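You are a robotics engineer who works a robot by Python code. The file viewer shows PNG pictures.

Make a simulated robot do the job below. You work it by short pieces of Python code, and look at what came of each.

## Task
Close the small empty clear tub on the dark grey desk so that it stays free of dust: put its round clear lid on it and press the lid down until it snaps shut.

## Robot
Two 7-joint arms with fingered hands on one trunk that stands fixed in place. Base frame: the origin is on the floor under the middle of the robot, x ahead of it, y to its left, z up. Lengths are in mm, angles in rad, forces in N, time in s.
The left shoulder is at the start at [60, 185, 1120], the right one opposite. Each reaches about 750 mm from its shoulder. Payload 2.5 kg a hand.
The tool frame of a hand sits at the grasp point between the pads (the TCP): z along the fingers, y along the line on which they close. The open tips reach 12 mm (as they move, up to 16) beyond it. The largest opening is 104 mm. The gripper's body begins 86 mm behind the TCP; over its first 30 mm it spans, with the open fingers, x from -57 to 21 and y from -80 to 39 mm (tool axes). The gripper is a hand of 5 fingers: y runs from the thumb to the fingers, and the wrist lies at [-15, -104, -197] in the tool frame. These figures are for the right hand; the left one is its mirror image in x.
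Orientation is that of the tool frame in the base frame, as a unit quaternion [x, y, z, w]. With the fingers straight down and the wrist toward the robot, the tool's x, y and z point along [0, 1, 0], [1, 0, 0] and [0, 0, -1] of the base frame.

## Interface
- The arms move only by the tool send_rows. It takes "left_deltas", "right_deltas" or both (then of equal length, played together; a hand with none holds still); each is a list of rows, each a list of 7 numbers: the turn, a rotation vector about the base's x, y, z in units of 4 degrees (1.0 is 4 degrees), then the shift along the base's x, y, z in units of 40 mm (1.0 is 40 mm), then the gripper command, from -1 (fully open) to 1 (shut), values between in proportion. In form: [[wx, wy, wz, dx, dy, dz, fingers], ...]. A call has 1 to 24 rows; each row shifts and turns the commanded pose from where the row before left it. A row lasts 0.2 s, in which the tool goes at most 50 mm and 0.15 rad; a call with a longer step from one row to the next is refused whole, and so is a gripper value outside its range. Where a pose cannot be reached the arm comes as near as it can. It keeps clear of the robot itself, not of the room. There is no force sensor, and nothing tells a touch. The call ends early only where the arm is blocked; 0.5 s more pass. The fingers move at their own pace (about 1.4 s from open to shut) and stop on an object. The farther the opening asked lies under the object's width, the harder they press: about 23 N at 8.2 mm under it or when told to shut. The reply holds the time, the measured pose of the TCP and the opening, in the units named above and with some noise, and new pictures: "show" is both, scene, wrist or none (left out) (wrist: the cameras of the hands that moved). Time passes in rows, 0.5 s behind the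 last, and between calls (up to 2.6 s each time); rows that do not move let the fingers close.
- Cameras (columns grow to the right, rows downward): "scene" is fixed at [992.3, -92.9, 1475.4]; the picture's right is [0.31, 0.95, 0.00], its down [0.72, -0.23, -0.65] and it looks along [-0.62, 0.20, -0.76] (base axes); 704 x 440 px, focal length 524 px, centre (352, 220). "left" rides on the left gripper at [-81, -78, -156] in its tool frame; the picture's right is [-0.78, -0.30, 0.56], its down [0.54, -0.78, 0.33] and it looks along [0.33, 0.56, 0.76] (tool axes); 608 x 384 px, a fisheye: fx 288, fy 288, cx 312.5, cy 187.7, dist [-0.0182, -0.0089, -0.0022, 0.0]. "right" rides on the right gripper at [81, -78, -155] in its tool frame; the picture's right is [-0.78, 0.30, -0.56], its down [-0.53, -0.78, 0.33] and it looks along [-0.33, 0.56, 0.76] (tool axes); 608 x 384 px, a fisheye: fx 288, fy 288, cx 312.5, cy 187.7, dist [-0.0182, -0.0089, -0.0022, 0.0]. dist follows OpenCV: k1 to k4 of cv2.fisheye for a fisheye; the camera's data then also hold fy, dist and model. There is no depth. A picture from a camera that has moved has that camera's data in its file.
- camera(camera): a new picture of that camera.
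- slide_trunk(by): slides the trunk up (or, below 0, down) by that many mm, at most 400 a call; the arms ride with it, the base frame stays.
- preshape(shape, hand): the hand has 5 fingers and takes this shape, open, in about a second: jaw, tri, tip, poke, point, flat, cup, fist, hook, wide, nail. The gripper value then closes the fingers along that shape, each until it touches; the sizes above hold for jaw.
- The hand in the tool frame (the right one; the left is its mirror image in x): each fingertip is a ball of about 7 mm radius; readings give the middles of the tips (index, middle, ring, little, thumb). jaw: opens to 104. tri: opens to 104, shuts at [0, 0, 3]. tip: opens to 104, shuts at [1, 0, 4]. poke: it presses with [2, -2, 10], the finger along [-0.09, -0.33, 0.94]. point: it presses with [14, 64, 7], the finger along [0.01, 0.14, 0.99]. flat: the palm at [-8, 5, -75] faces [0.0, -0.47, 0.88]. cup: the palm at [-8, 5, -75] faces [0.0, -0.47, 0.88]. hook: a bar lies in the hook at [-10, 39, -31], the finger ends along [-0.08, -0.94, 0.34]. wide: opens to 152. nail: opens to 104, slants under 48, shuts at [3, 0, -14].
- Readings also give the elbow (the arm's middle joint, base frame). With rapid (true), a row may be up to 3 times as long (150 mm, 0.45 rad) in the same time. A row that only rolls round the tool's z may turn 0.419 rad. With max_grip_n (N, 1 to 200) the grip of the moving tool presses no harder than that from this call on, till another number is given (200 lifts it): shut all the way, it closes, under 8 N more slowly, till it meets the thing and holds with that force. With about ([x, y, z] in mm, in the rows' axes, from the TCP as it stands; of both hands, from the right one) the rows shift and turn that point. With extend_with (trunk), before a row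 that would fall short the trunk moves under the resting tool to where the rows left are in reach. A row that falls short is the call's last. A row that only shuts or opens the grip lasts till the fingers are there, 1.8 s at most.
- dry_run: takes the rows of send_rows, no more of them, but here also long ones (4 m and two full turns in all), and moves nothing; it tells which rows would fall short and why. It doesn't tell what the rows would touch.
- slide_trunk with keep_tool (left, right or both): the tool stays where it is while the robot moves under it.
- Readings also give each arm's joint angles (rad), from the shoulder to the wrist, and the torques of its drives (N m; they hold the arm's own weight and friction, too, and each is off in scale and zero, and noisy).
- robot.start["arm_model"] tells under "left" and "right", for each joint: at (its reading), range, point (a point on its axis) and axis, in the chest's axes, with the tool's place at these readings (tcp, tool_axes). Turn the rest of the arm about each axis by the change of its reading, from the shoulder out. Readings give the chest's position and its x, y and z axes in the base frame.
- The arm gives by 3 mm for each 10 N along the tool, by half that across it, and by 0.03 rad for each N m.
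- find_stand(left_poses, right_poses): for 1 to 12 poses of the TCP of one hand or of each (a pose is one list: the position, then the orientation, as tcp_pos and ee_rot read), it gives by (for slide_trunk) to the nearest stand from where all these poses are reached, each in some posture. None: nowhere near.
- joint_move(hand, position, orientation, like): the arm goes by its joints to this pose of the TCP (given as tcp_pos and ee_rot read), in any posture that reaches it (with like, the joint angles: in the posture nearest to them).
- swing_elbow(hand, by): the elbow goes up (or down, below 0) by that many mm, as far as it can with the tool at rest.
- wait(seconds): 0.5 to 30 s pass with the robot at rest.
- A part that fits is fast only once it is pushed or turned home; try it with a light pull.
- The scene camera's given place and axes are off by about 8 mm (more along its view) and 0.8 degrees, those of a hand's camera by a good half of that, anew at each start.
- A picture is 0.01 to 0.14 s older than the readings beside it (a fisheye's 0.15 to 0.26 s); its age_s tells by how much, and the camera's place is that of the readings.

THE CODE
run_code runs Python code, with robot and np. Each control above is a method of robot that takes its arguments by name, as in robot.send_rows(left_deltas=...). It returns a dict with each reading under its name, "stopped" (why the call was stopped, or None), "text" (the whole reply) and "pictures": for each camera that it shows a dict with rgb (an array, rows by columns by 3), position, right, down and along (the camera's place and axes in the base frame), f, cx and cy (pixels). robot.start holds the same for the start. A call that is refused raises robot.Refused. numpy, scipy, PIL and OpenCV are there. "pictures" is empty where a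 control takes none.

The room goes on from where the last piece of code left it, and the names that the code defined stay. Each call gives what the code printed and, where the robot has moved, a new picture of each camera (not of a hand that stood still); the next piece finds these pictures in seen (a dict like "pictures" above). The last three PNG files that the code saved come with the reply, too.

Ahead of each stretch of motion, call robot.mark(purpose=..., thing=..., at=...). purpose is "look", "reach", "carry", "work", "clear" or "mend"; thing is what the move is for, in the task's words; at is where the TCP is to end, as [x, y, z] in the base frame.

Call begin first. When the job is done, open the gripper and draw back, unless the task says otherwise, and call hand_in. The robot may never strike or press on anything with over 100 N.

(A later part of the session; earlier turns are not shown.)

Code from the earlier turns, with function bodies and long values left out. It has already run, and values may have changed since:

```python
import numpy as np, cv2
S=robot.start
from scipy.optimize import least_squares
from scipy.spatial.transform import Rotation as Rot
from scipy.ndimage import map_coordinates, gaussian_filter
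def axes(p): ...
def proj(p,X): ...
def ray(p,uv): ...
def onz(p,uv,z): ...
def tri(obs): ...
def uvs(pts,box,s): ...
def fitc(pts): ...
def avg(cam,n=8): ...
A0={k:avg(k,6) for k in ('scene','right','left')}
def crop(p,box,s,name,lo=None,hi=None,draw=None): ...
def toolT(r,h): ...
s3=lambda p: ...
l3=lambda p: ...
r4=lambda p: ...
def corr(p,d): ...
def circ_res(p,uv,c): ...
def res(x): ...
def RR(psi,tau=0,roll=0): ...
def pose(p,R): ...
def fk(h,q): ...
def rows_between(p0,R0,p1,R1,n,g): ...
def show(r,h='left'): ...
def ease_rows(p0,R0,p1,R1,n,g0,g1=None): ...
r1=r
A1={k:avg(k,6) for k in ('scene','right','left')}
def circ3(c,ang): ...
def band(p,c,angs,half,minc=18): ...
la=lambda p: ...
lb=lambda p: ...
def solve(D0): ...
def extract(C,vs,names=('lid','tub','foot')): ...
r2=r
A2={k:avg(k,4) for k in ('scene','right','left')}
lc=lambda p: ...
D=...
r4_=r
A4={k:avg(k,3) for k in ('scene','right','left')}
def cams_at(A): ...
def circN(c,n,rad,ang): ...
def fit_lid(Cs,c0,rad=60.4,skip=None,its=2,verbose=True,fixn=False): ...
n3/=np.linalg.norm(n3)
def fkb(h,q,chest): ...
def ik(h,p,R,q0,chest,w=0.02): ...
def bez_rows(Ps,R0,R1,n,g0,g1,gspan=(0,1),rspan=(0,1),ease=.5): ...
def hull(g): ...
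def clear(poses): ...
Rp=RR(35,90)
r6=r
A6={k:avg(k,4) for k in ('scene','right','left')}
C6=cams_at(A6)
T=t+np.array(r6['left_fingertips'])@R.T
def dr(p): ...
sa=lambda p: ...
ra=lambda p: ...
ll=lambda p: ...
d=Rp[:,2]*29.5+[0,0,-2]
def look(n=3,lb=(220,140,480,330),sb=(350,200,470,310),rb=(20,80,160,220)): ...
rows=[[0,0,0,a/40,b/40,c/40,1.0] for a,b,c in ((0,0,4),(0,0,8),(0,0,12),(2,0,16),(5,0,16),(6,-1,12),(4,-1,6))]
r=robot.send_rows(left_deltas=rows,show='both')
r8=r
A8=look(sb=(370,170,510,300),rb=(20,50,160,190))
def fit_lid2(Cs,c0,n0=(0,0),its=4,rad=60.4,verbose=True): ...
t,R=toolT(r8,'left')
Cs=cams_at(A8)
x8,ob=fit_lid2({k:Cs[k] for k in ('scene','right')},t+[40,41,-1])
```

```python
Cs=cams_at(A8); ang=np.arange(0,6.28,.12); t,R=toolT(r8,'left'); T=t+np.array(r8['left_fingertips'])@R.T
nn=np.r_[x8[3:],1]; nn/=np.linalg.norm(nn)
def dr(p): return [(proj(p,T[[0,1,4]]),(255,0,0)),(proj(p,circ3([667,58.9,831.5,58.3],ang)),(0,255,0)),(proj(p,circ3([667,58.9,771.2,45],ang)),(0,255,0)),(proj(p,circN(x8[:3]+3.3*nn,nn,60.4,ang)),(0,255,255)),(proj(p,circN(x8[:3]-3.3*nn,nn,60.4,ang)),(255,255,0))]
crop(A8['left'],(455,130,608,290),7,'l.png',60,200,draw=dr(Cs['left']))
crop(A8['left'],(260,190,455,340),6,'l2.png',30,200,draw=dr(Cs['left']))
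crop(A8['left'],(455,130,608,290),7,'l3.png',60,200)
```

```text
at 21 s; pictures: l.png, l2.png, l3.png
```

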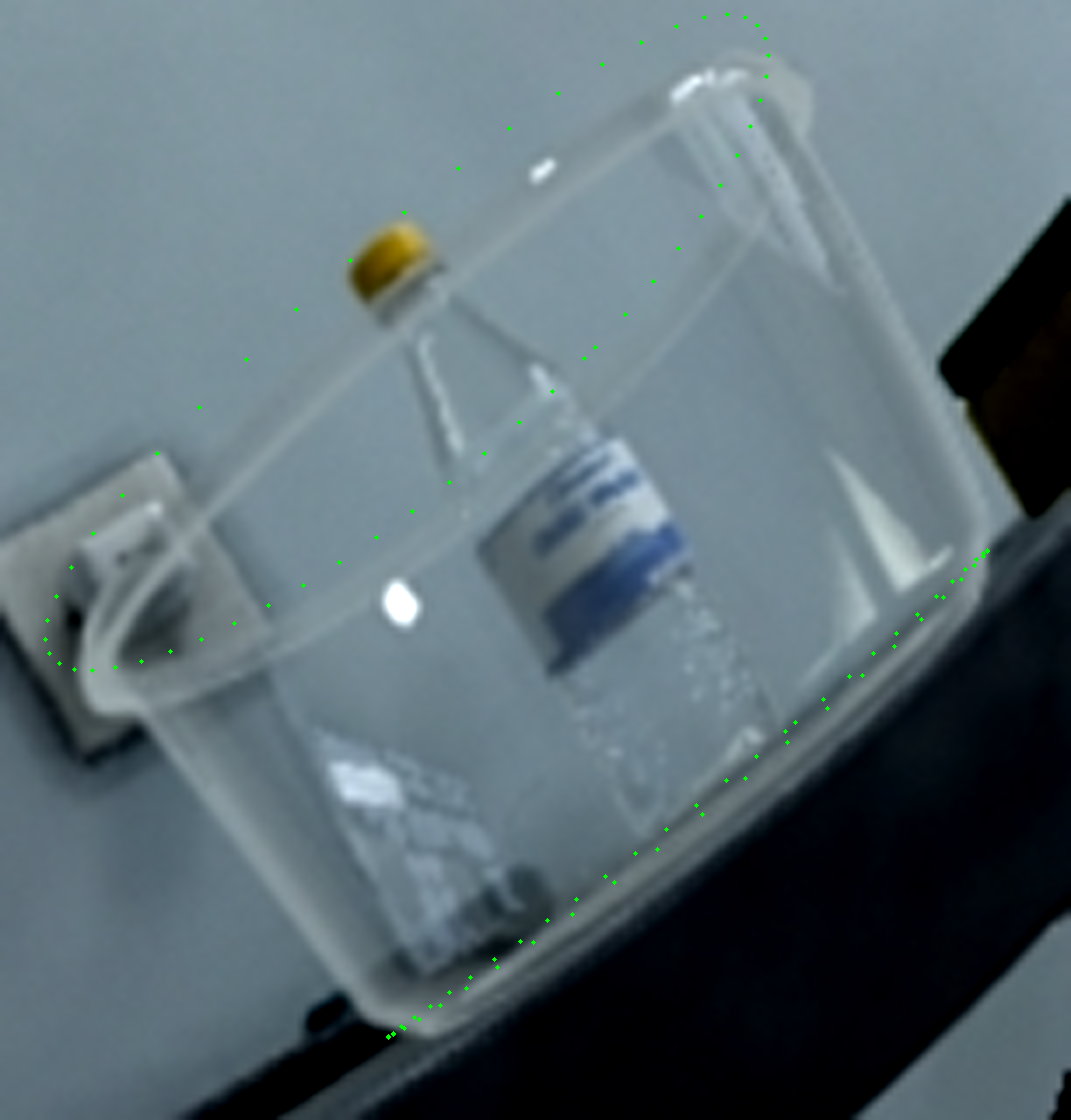

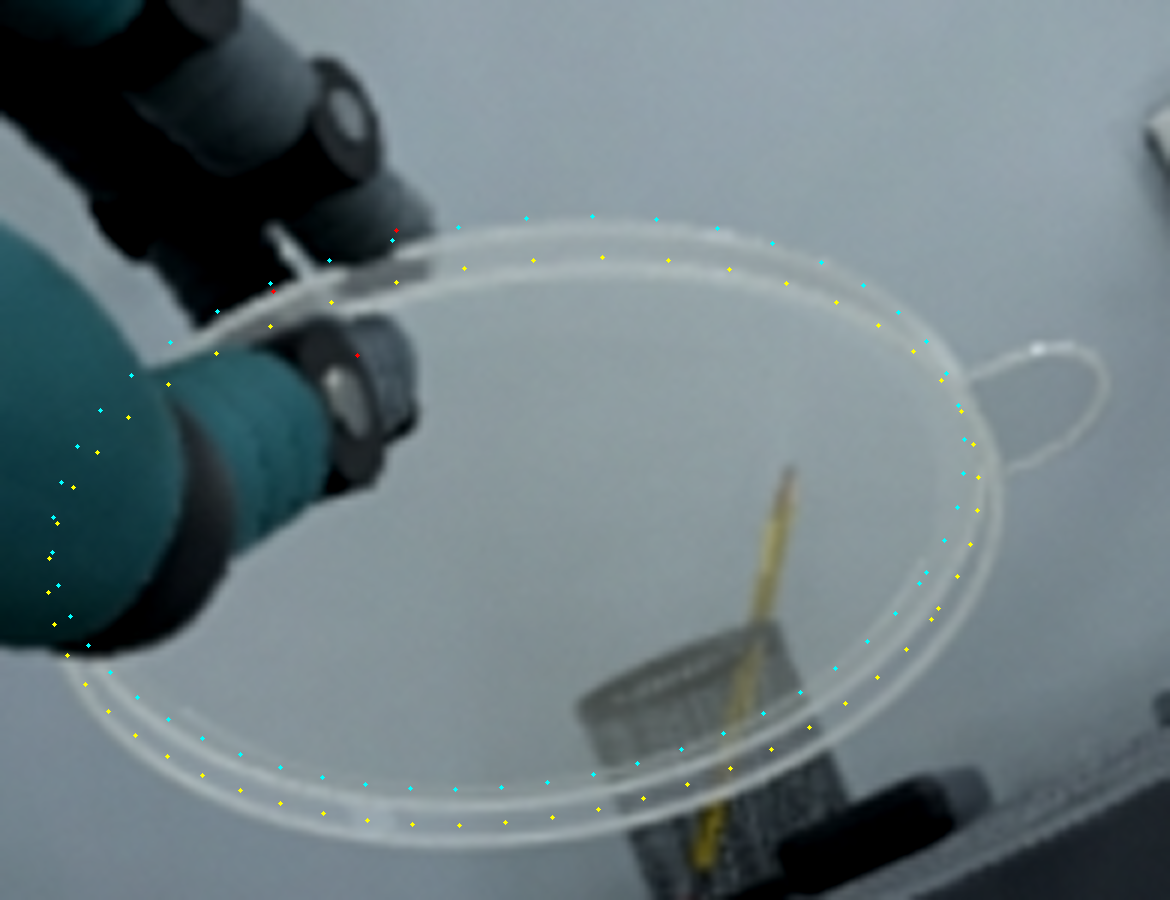

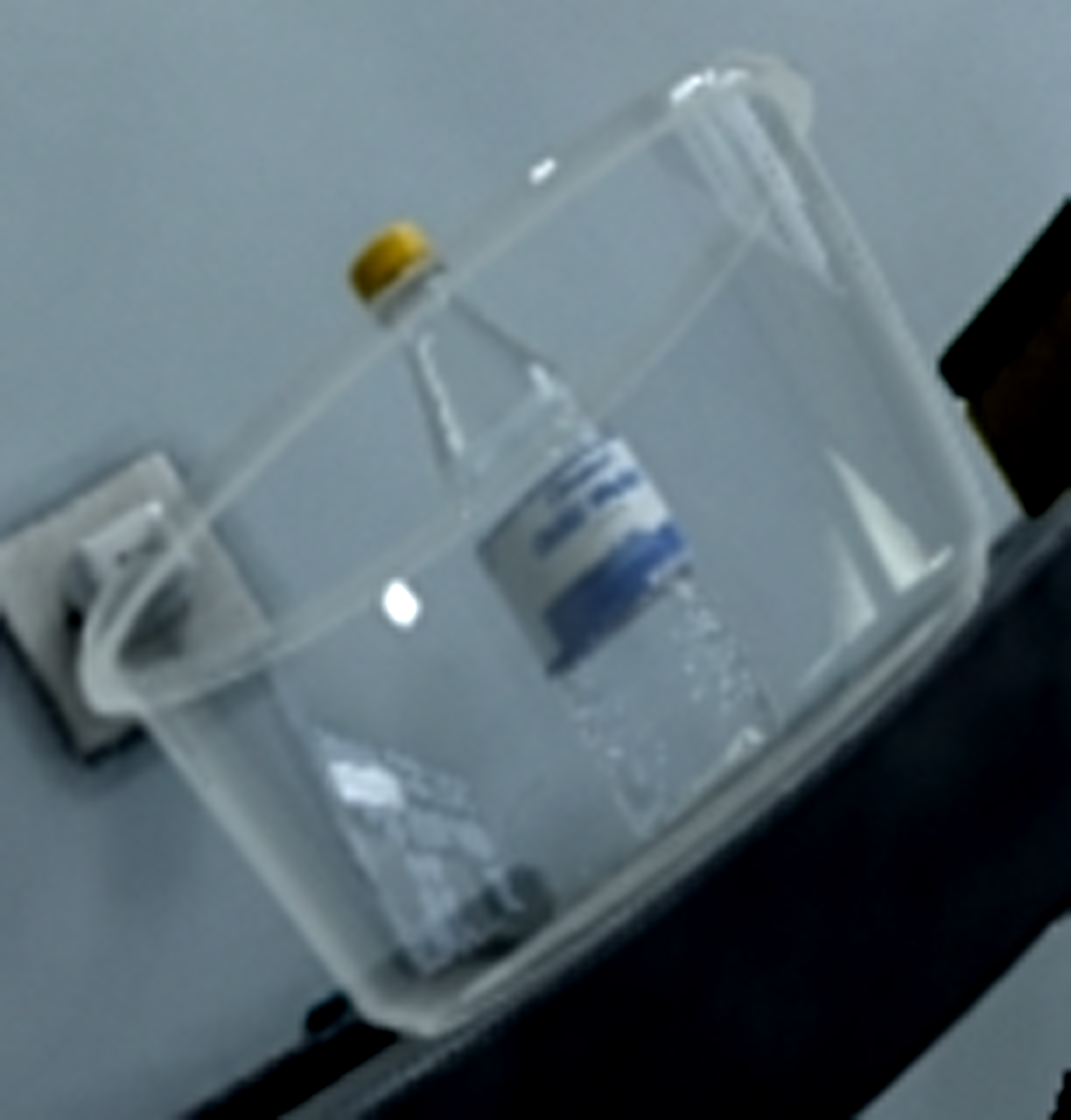

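```python
tubc=np.array([667,58.9,0.]); Rq=RR(12,90)
t8,R8=toolT(r8,'left'); t8t=t8+[0,0.5,2]   # hand as the fixed cameras see it
piv=np.array([0,0,3.]); c_t=R8.T@(x8[:3]-t8t); n_t=R8.T@nn; droop=np.degrees(np.arctan2(n_t[2],n_t[1])); print(c_t,droop)
def lid_pose(p,R,dr_):
    Q=Rot.from_rotvec([np.radians(dr_-droop),0,0]).as_matrix()
    return p+R@(piv+Q@(c_t-piv)),R@Q@n_t
def gap(p,R,dr_,tab=True):
    c,n=lid_pose(p,R,dr_); P_=circN(c-3.5*n,n,60.6,np.radians(np.arange(0,360,2.)))
    if tab:
        u=R@np.array([-.99,0,.15]); u-=n*(u@n); P_=np.vstack([P_,c-3*n+80*u/np.linalg.norm(u)])
    rr=np.hypot(P_[:,0]-tubc[0],P_[:,1]-tubc[1]); d=np.hypot(rr-56,P_[:,2]-828)-2.3; i=d.argmin(); return d[i],i,P_[i]
cl,nl=lid_pose(np.zeros(3),Rq,0); print('level centre',cl.round(1),nl.round(3))
m=np.r_[cl[:2]-(Rq@piv)[:2],0]; m/=np.linalg.norm(m); print(np.degrees(np.arctan2(m[1],m[0])))
pfin=tubc-15.5*m-np.r_[cl[:2],0]; print(pfin)
for dr_,f in ((26,8),(26,4),(26,0),(20,5),(15,3),(10,1.5),(5,.5),(0,0)):
    for z in np.arange(900,820,-.25):
        d,i,X=gap(pfin+f*Rq[:,2]+[0,0,z],Rq,dr_,False)
        if d<0: break
    c,n=lid_pose(pfin+f*Rq[:,2]+[0,0,z],Rq,dr_); P_=circN(c-3.5*n,n,60.6,np.radians(np.arange(0,360,2.))); rr=np.hypot(P_[:,0]-tubc[0],P_[:,1]-tubc[1]); dd=np.hypot(rr-56,P_[:,2]-828)-2.3
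    print(dr_,f,z,i*2,(X-tubc).round(1),'sides',dd[5:90].min().round(1),dd[90:175].min().round(1))
rows,poses=bez_rows([t8t,[519,129,935],[598,44,930],pfin+7*Rq[:,2]+[0,0,880]],R8,Rq,12,1,1)
print([(p.round().tolist(),round(gap(p,R,droop+3)[0])) for p,R,g in poses])
print(robot.dry_run(left_deltas=rows+[[0,0,0,-.15,0,-1.2,1],[0,0,0,.3,.15,-.7,1]])['text'])
```

```text
[ 13.3085358  -27.59987334  47.43852987] 26.333378539681185
level centre [51.1 24.5 -5. ] [-0.001  0.006  1.   ]
26.33720298209034
[602.00915539  27.55592821   0.        ]
26 8 876.25 322 [ 28.3 -46.4 829.5] sides 5.1 -0.1
26 4 875.25 318 [ 21.9 -50.3 830. ] sides 4.8 -0.0
26 0 874.5 318 [ 18.  -51.2 829.2] sides 4.3 -0.1
20 5 868.25 322 [ 30.1 -45.6 829.6] sides 4.5 -0.2
15 3 861.25 322 [ 31.4 -45.1 829.8] sides 3.9 -0.2
10 1.5 854.0 322 [ 32.4 -44.7 830.1] sides 3.1 -0.0
5 0.5 846.25 322 [ 33.3 -44.4 830.1] sides 1.4 -0.1
0 0 839.0 92 [-16.   53.7 830.1] sides -0.2 0.5
[([518.0, 131.0, 853.0], 28), ([518.0, 130.0, 865.0], 23), ([521.0, 127.0, 879.0], 22), ([527.0, 121.0, 892.0], 28), ([536.0, 111.0, 904.0], 29), ([547.0, 99.0, 912.0], 27), ([560.0, 85.0, 916.0], 25), ([573.0, 70.0, 916.0], 23), ([585.0, 57.0, 911.0], 19), ([595.0, 46.0, 905.0], 15), ([602.0, 37.0, 896.0], 11), ([607.0, 32.0, 887.0], 8), ([609.0, 29.0, 880.0], 0)]
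every row is in reach
left fingertips at the last pose, as now bent (base frame): [[619.0, 29.0, 807.0], [614.0, 45.0, 808.0], [544.0, 47.0, 796.0], [537.0, 58.0, 796.0], [615.0, 36.0, 795.0]]
at 21 s; pictures: scene
```

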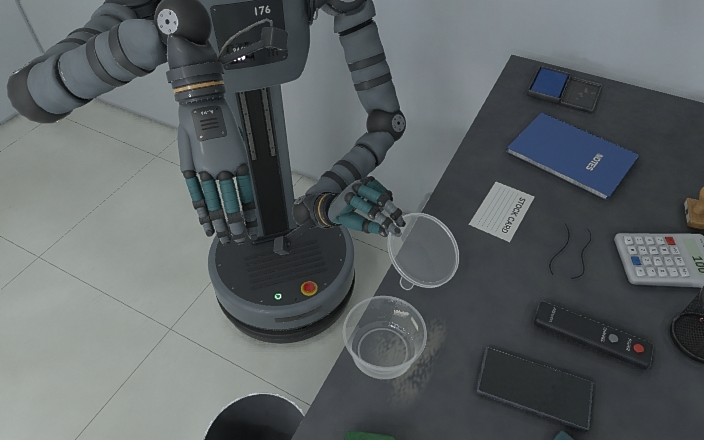

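```python
zq=Rq[:,2]; xq=Rq[:,0]
pfin=tubc-15.5*zq-np.r_[cl[:2],0]; print(pfin)
robot.mark(purpose='carry',thing='round clear lid',at=[600.7,31.2,833])
rows,poses=bez_rows([t8t,[519,129,935],[597,46,930],pfin+6*zq+[0,0,881]],R8,Rq,12,1,1)
print([round(gap(p,R,droop+3)[0]) for p,R,g in poses])
r=robot.send_rows(left_deltas=rows,show='both'); show(r); r9=r
A9=look(lb=(240,170,470,384),sb=(310,240,460,400),rb=(110,30,270,170))
t,R=toolT(r9,'left'); Cs=cams_at(A9)
c,n=lid_pose(t+[0,.5,2],R,droop); print(c,np.degrees(n[:2]/n[2]))
x9,ob=fit_lid2({k:Cs[k] for k in ('scene','right')},c,n[:2]/n[2]); print('in tool',(R.T@(x9[:3]-t)).round(1),np.degrees(R.T@np.r_[x9[3:],1]).round(1))
```

```text
[6.00738945e+02 3.12099216e+01 9.49101269e-16]
[28, 23, 22, 28, 30, 27, 26, 23, 20, 15, 10, 6, 3]
t 23.6 stopped None tcp [604.4  32.5 876.1] psi/tau/roll [-174.03   89.89 -174.03] w 1.9
 tips [[-7.9, 4.8, 3.8], [8.9, 6.7, 3.0], [24.9, -3.7, -65.4], [37.3, -4.5, -70.3], [0.0, -7.0, 1.7]]
 tips base [[609.7, 25.6, 880.9], [605.5, 41.8, 882.8], [535.3, 43.3, 872.3], [527.9, 54.5, 871.5], [606.1, 32.9, 869.1]]
 q [0.735, 0.129, -1.192, 1.169, -1.574, -1.33, 1.953] tq [11.78, -1.4, 4.11, 3.75, -0.62, -0.27, -0.05] chest [3.9, -0.5, 1020.2]
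[648.11596829  55.83624214 850.59173922] [27.52494392  6.22481337]
lid [649.91  54.43 853.45] normal tilt deg [27.52  2.73] {'scene': (51, 0.13), 'right': (5, 0.15)}
in tool [ 12.  -22.7  49. ] [-3.  57.2 27.6]
at 24 s; pictures: scene, left, l.png, s.png, r.png
```

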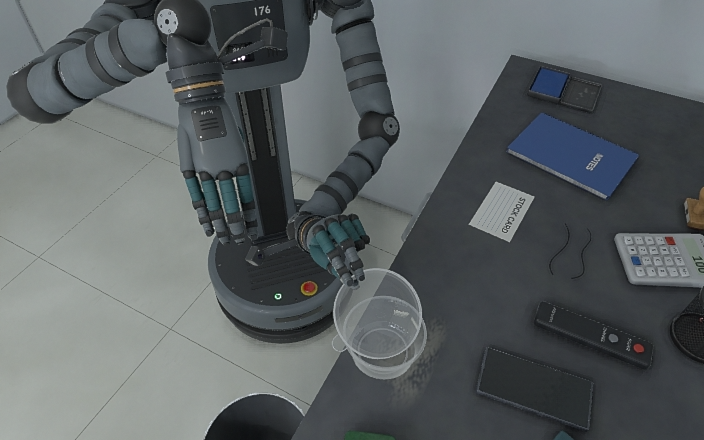

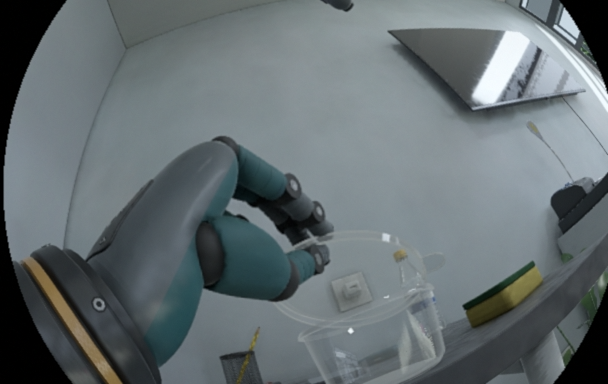

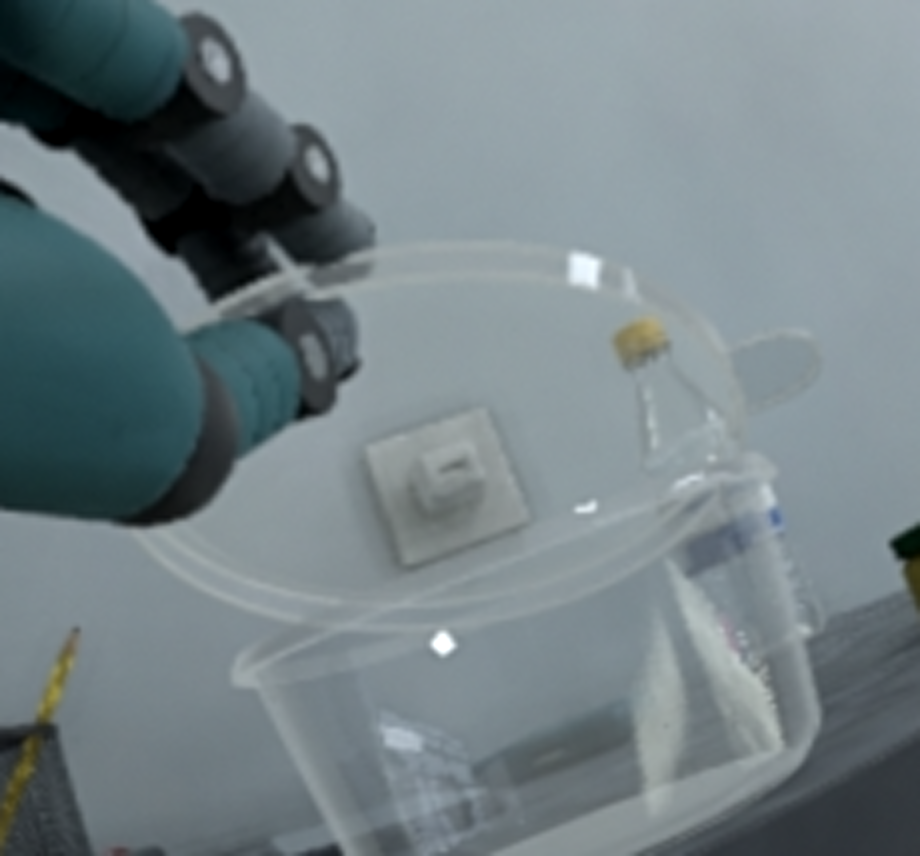

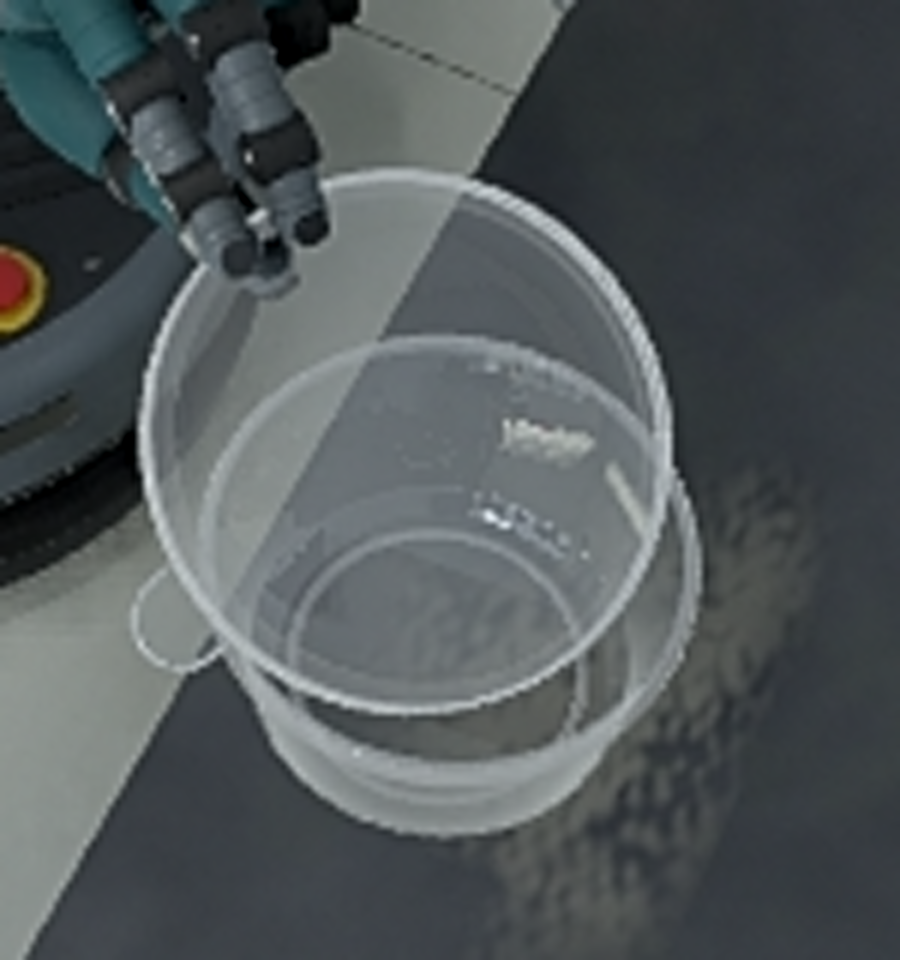

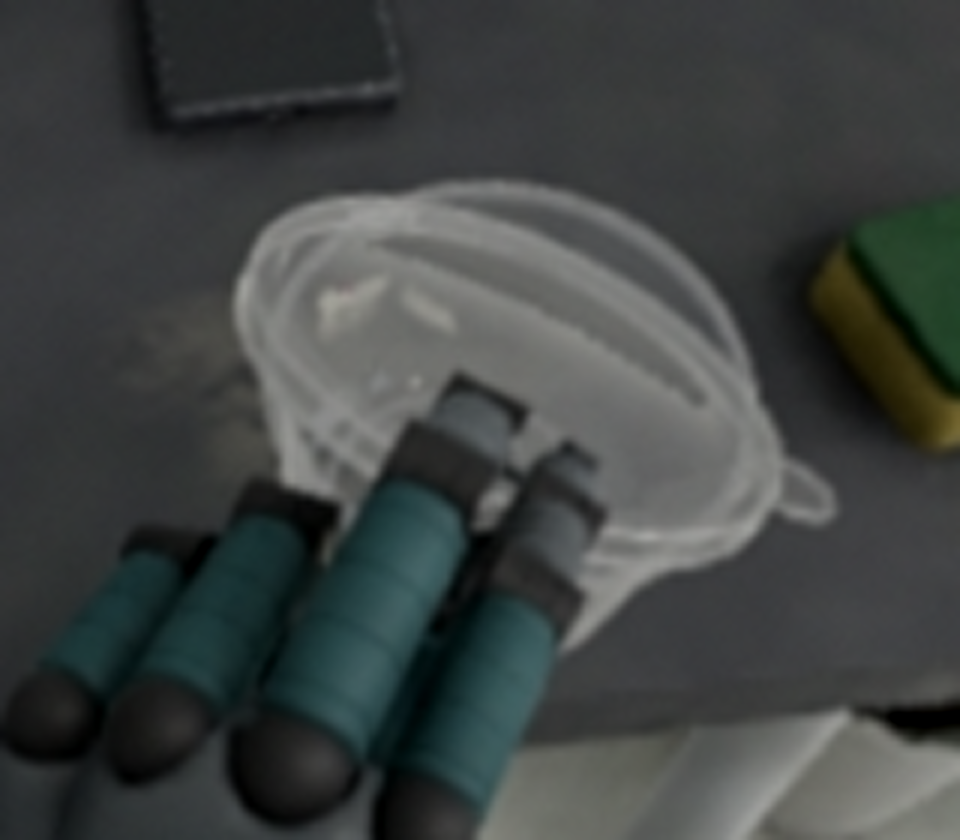

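```python
def overlay(A,x,tc=(667,58.9),rr=None,lb=(250,200,470,384),sb=(315,250,450,390),rb=(130,45,260,145),ztop=829.5):
    Cs=cams_at(A); n=np.r_[x[3:],1]; n/=np.linalg.norm(n); ang=np.arange(0,6.28,.12)
    def dr(p):
        o=[(proj(p,circ3([*tc,ztop,56],ang)),(0,255,0)),(proj(p,circN(x[:3]+3.2*n,n,60.4,ang)),(0,255,255)),(proj(p,circN(x[:3]-3.2*n,n,60.4,ang)),(255,255,0))]
        if rr is not None:
            t,R=toolT(rr,'left'); o.append((proj(p,(t+np.array(rr['left_fingertips'])@R.T)[[0,1,4]]),(255,0,0)))
        return o
    crop(A['left'],lb,1100//(lb[2]-lb[0]),'l.png',40,210,draw=dr(Cs['left'])); crop(A['scene'],sb,1100//(sb[2]-sb[0]),'s.png',30,210,draw=dr(Cs['scene'])); crop(A['right'],rb,1100//(rb[2]-rb[0]),'r.png',30,190,draw=dr(Cs['right']))
overlay(A9,x9,rr=r9)
print('lateral',(x9[:3]-tubc)@xq,'forward',(x9[:3]-tubc)@zq)
```

```text
lateral -0.8208814198050419 forward -17.647939508345054
at 24 s; pictures: l.png, s.png, r.png
```

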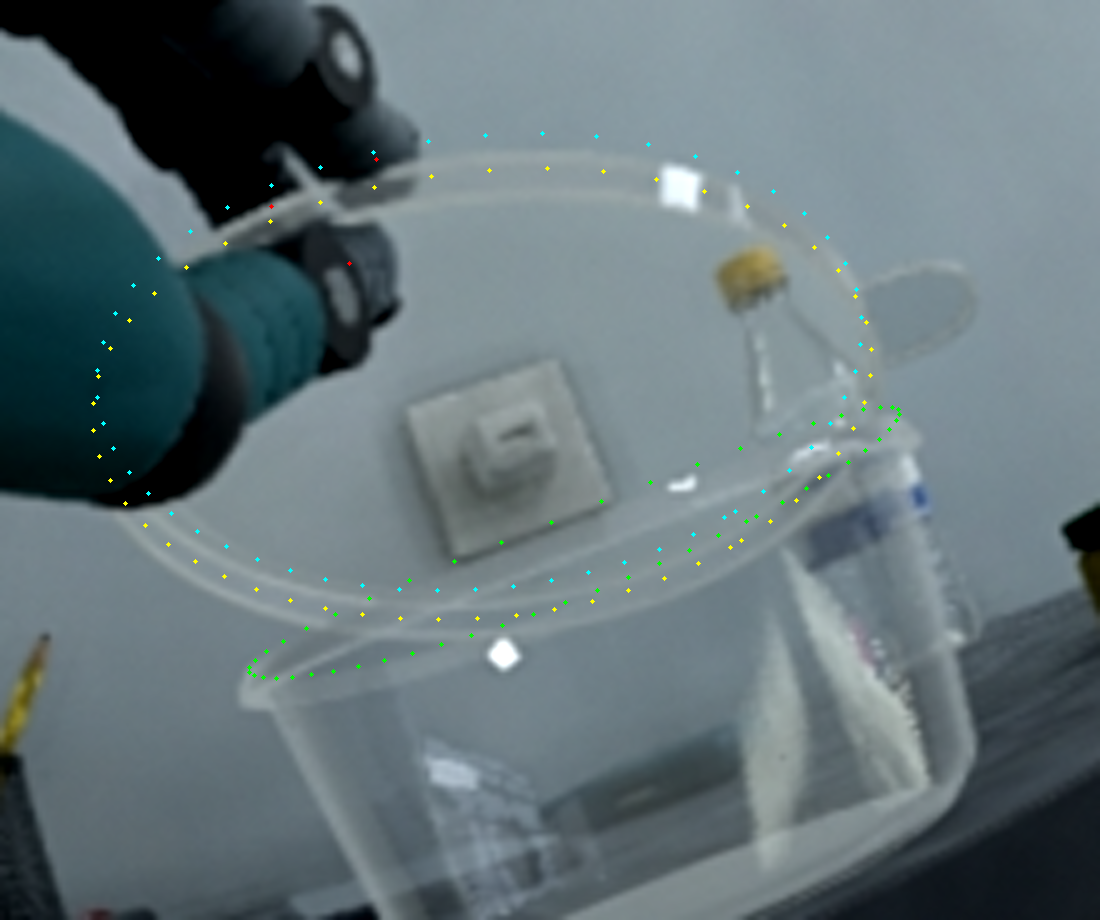

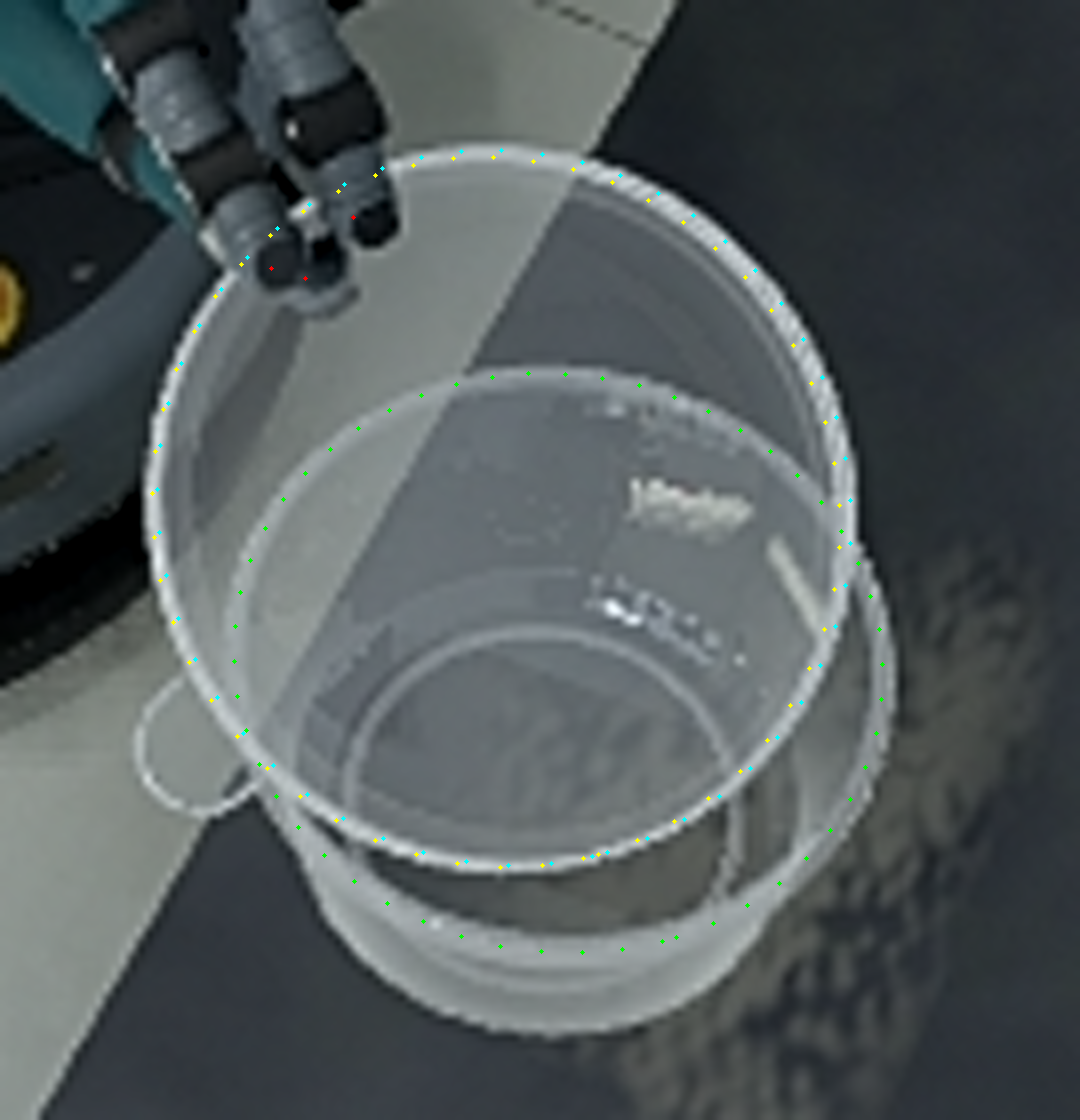

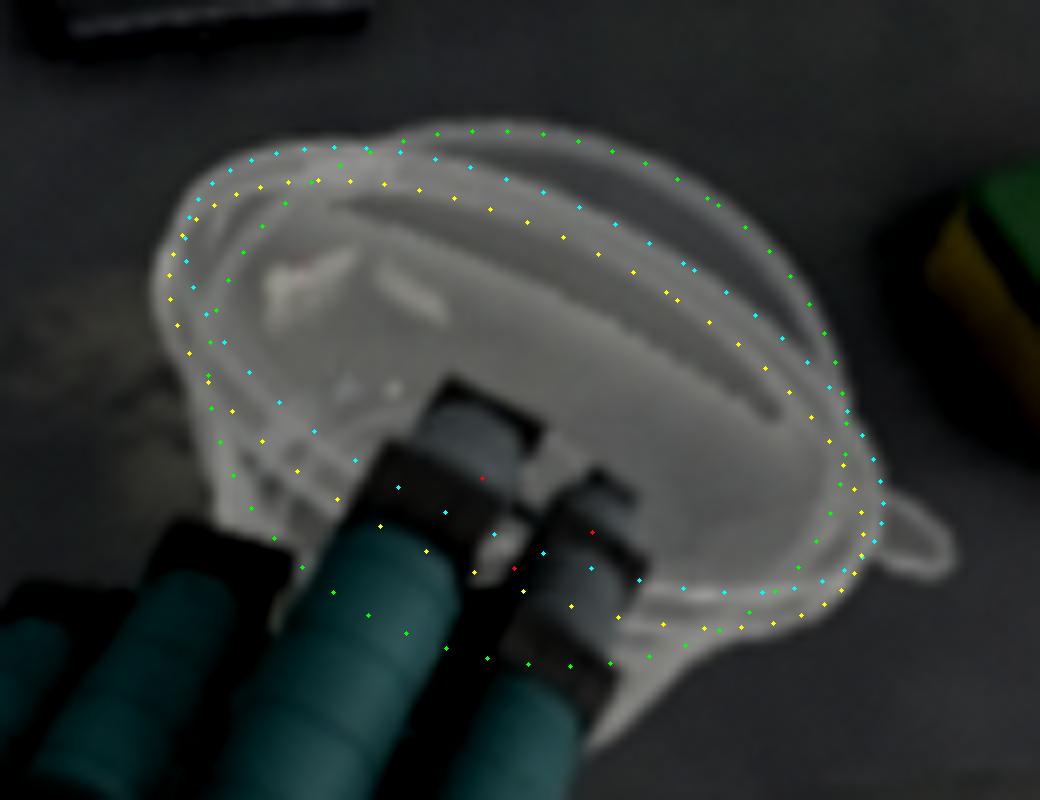

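```python
dz=[-4,-6,-7,-8,-7,-6,-4,-2]; db=[-.8,-1.4,-1.3,-1.1,-.6,-.3,-.1,0]
rows=[[0,0,0,*map(float,(zq*b+xq*0.06+[0,0,z])/40),1.0] for z,b in zip(dz,db)]
r=robot.send_rows(left_deltas=rows,max_grip_n=5,show='both'); show(r); r10=r
A10=look(lb=(240,140,490,360),sb=(315,260,450,400),rb=(120,35,260,165))
```

```text
t 26.2 stopped None tcp [599.3  32.4 835.1] psi/tau/roll [-39.09  89.68  50.91] w 1.2
 tips [[-8.7, 6.0, 3.9], [8.8, 6.6, 4.8], [24.6, -4.0, -64.9], [36.1, -5.4, -68.6], [-0.6, -10.0, 2.6]]
 tips base [[604.9, 24.7, 841.0], [602.2, 42.0, 841.7], [530.7, 43.2, 831.4], [524.7, 53.7, 830.1], [601.9, 32.4, 825.1]]
 q [0.695, 0.079, -1.227, 1.002, -1.627, -1.389, 2.084] tq [11.32, -0.88, 3.32, 3.5, -0.53, -0.36, -0.02] chest [3.8, -0.6, 1020.2]
at 26 s; pictures: scene, left, l.png, s.png, r.png
```

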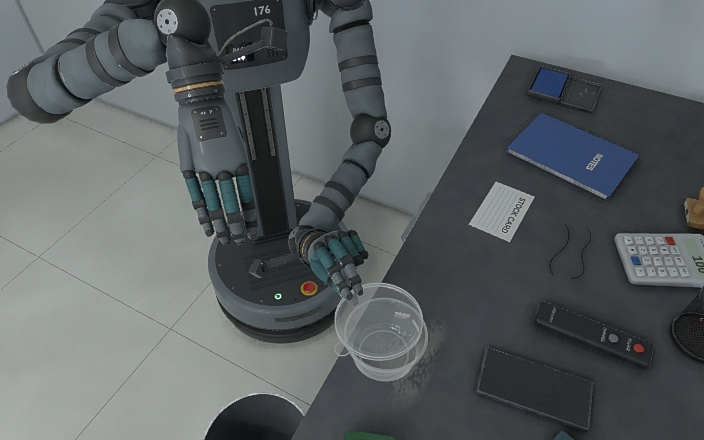

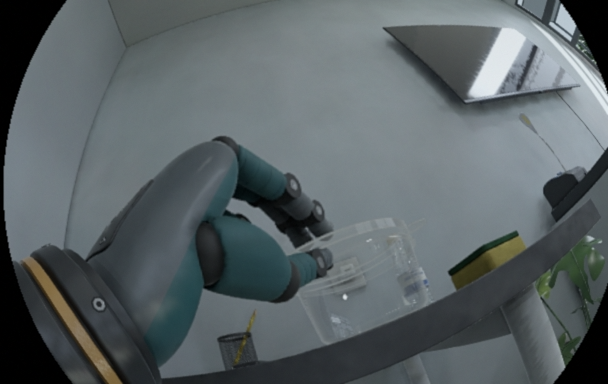

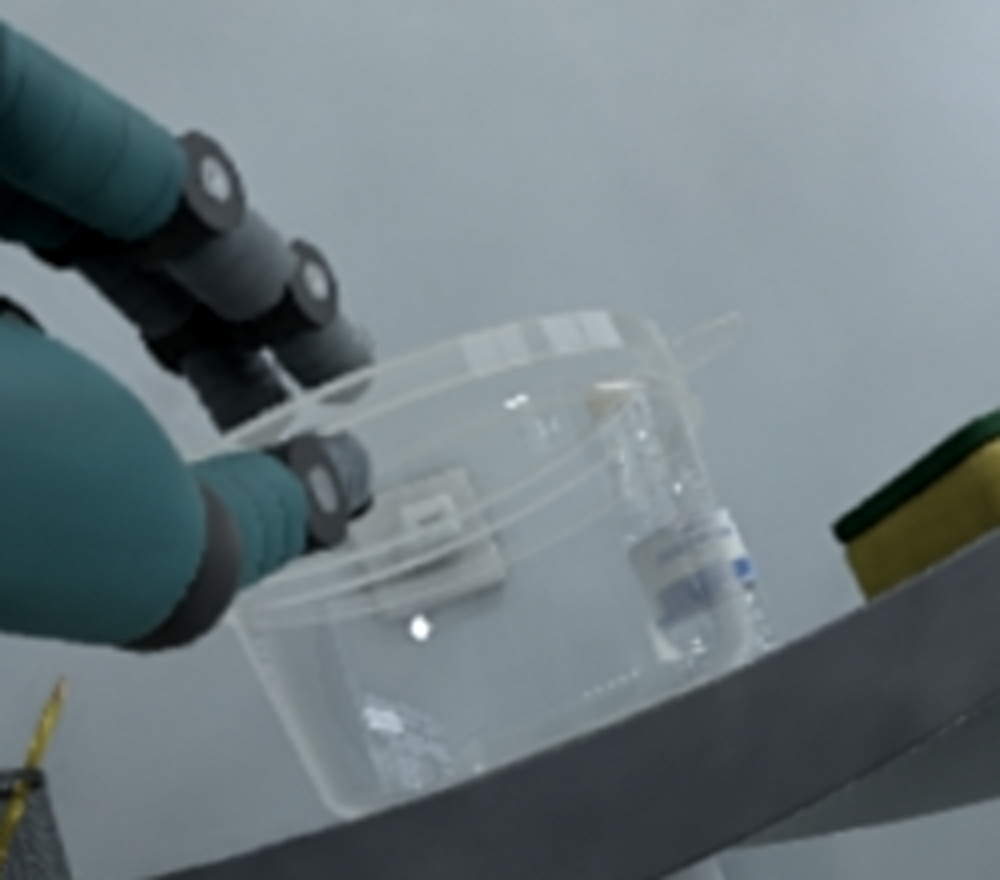

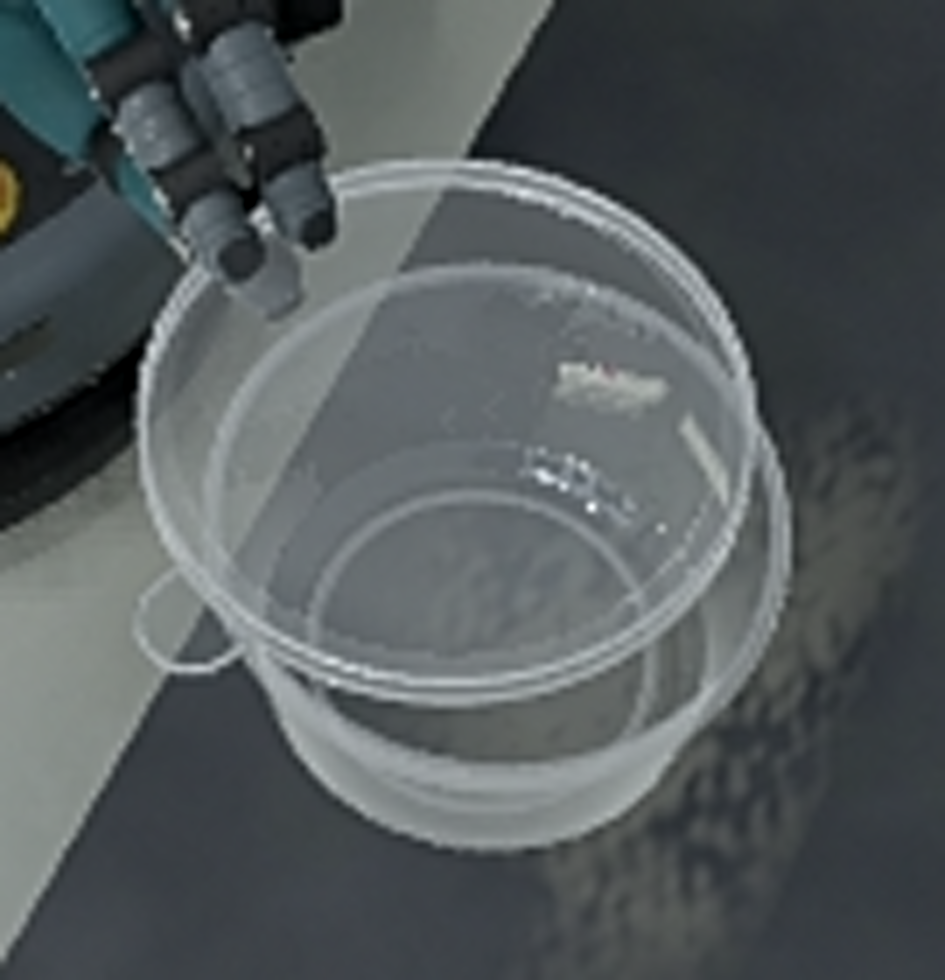

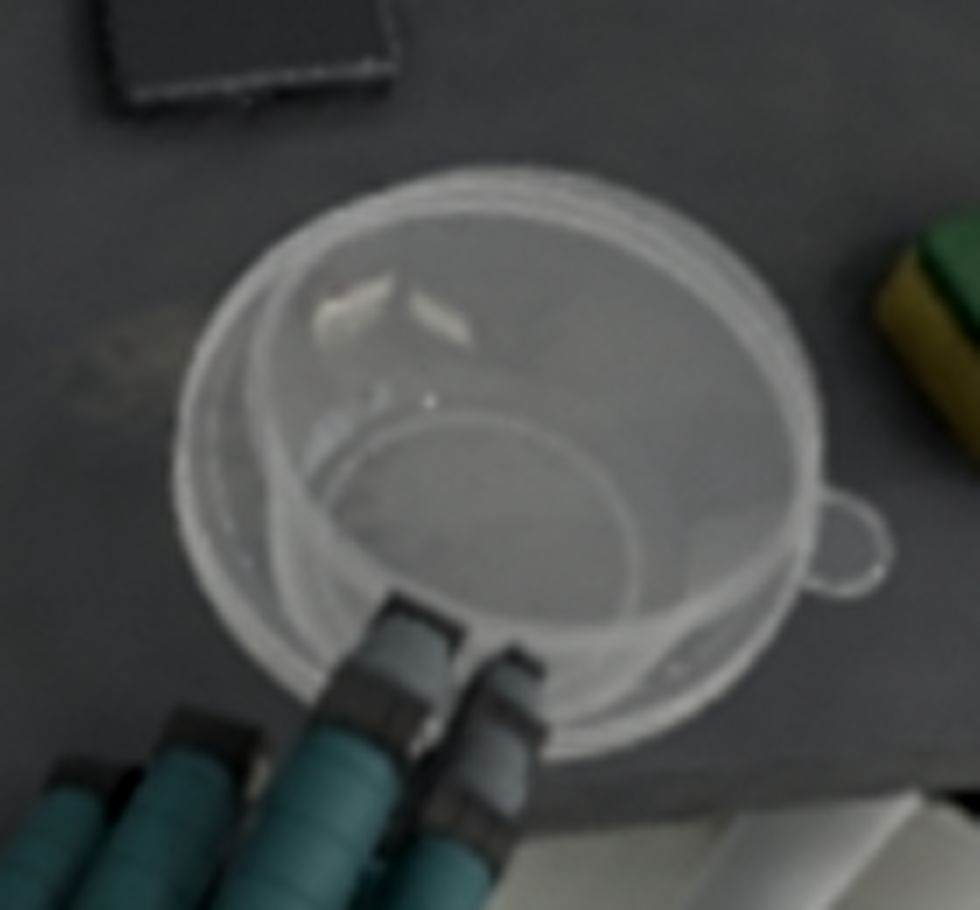

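```python
def ridge_fit(p,c0,half=3.0,minc=6):
    g=p['rgb'].astype(float).mean(2); c=np.array(c0,float)
    for it in range(4):
        out=[]
        for a in np.radians(np.arange(0,360,6)):
            u0,u1,u2=proj(p,circ3(c,np.array([a,a-.02,a+.02]))); tg=(u2-u1); tg/=np.linalg.norm(tg); nn_=np.array([tg[1],-tg[0]])
            s=np.arange(-half,half+.01,.1); pr=np.mean([map_coordinates(g,[u0[1]+s*nn_[1]+kk*tg[1],u0[0]+s*nn_[0]+kk*tg[0]],order=3,mode='nearest') for kk in (-1,0,1)],0)
            i=pr.argmax()
            if 4<i<len(s)-5 and pr[i]-max(pr[0],pr[-1])>minc: out.append(u0+nn_*s[i])
        out=np.array(out); Q=onz(p,out,c[2])
        s_=least_squares(lambda y:np.hypot(Q[:,0]-y[0],Q[:,1]-y[1])-c[3],c[:2],loss='cauchy',f_scale=.4); c[:2]=s_.x
    return c[:2].round(2),len(out)
def measure(A,c0,tc0,use=('scene',)):
    Cs=cams_at(A)
    f,k=ridge_fit(Cs['scene'],[*tc0,772.9,35.4]); print('tub foot',f,k)
    x,ob=fit_lid2({k:Cs[k] for k in use},c0[:3],c0[3:5])
    d=x[:3]-np.r_[f,0]; print(' lid-tub forward %.1f lateral %.1f'%(d@zq,d@xq)); return x,f
print('start foot',ridge_fit(cams_at(A4)['scene'],[667,58.9,772.9,35.4]))
x10,f10=measure(A10,[651,55,834,0,0],[669.5,60])
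x10b,_=measure(A10,[651,55,834,0,0],[669.5,60],use=('scene','right'))
overlay(A10,x10b,f10,rr=r10,lb=(250,170,470,360),sb=(315,270,445,390),rb=(130,45,260,155))
```

```text
start foot (array([667.11,  58.59]), 42)
tub foot [670.44  58.75] 39
lid [650.8   55.43 836.18] normal tilt deg [-3.37 -0.19] {'scene': (47, 0.13)}
 lid-tub forward -19.9 lateral 0.8
tub foot [670.44  58.75] 39
lid [649.7   55.95 834.23] normal tilt deg [-3.31 -0.37] {'scene': (47, 0.24), 'right': (28, 0.52)}
 lid-tub forward -20.9 lateral 1.6
at 26 s; pictures: l.png, s.png, r.png
```

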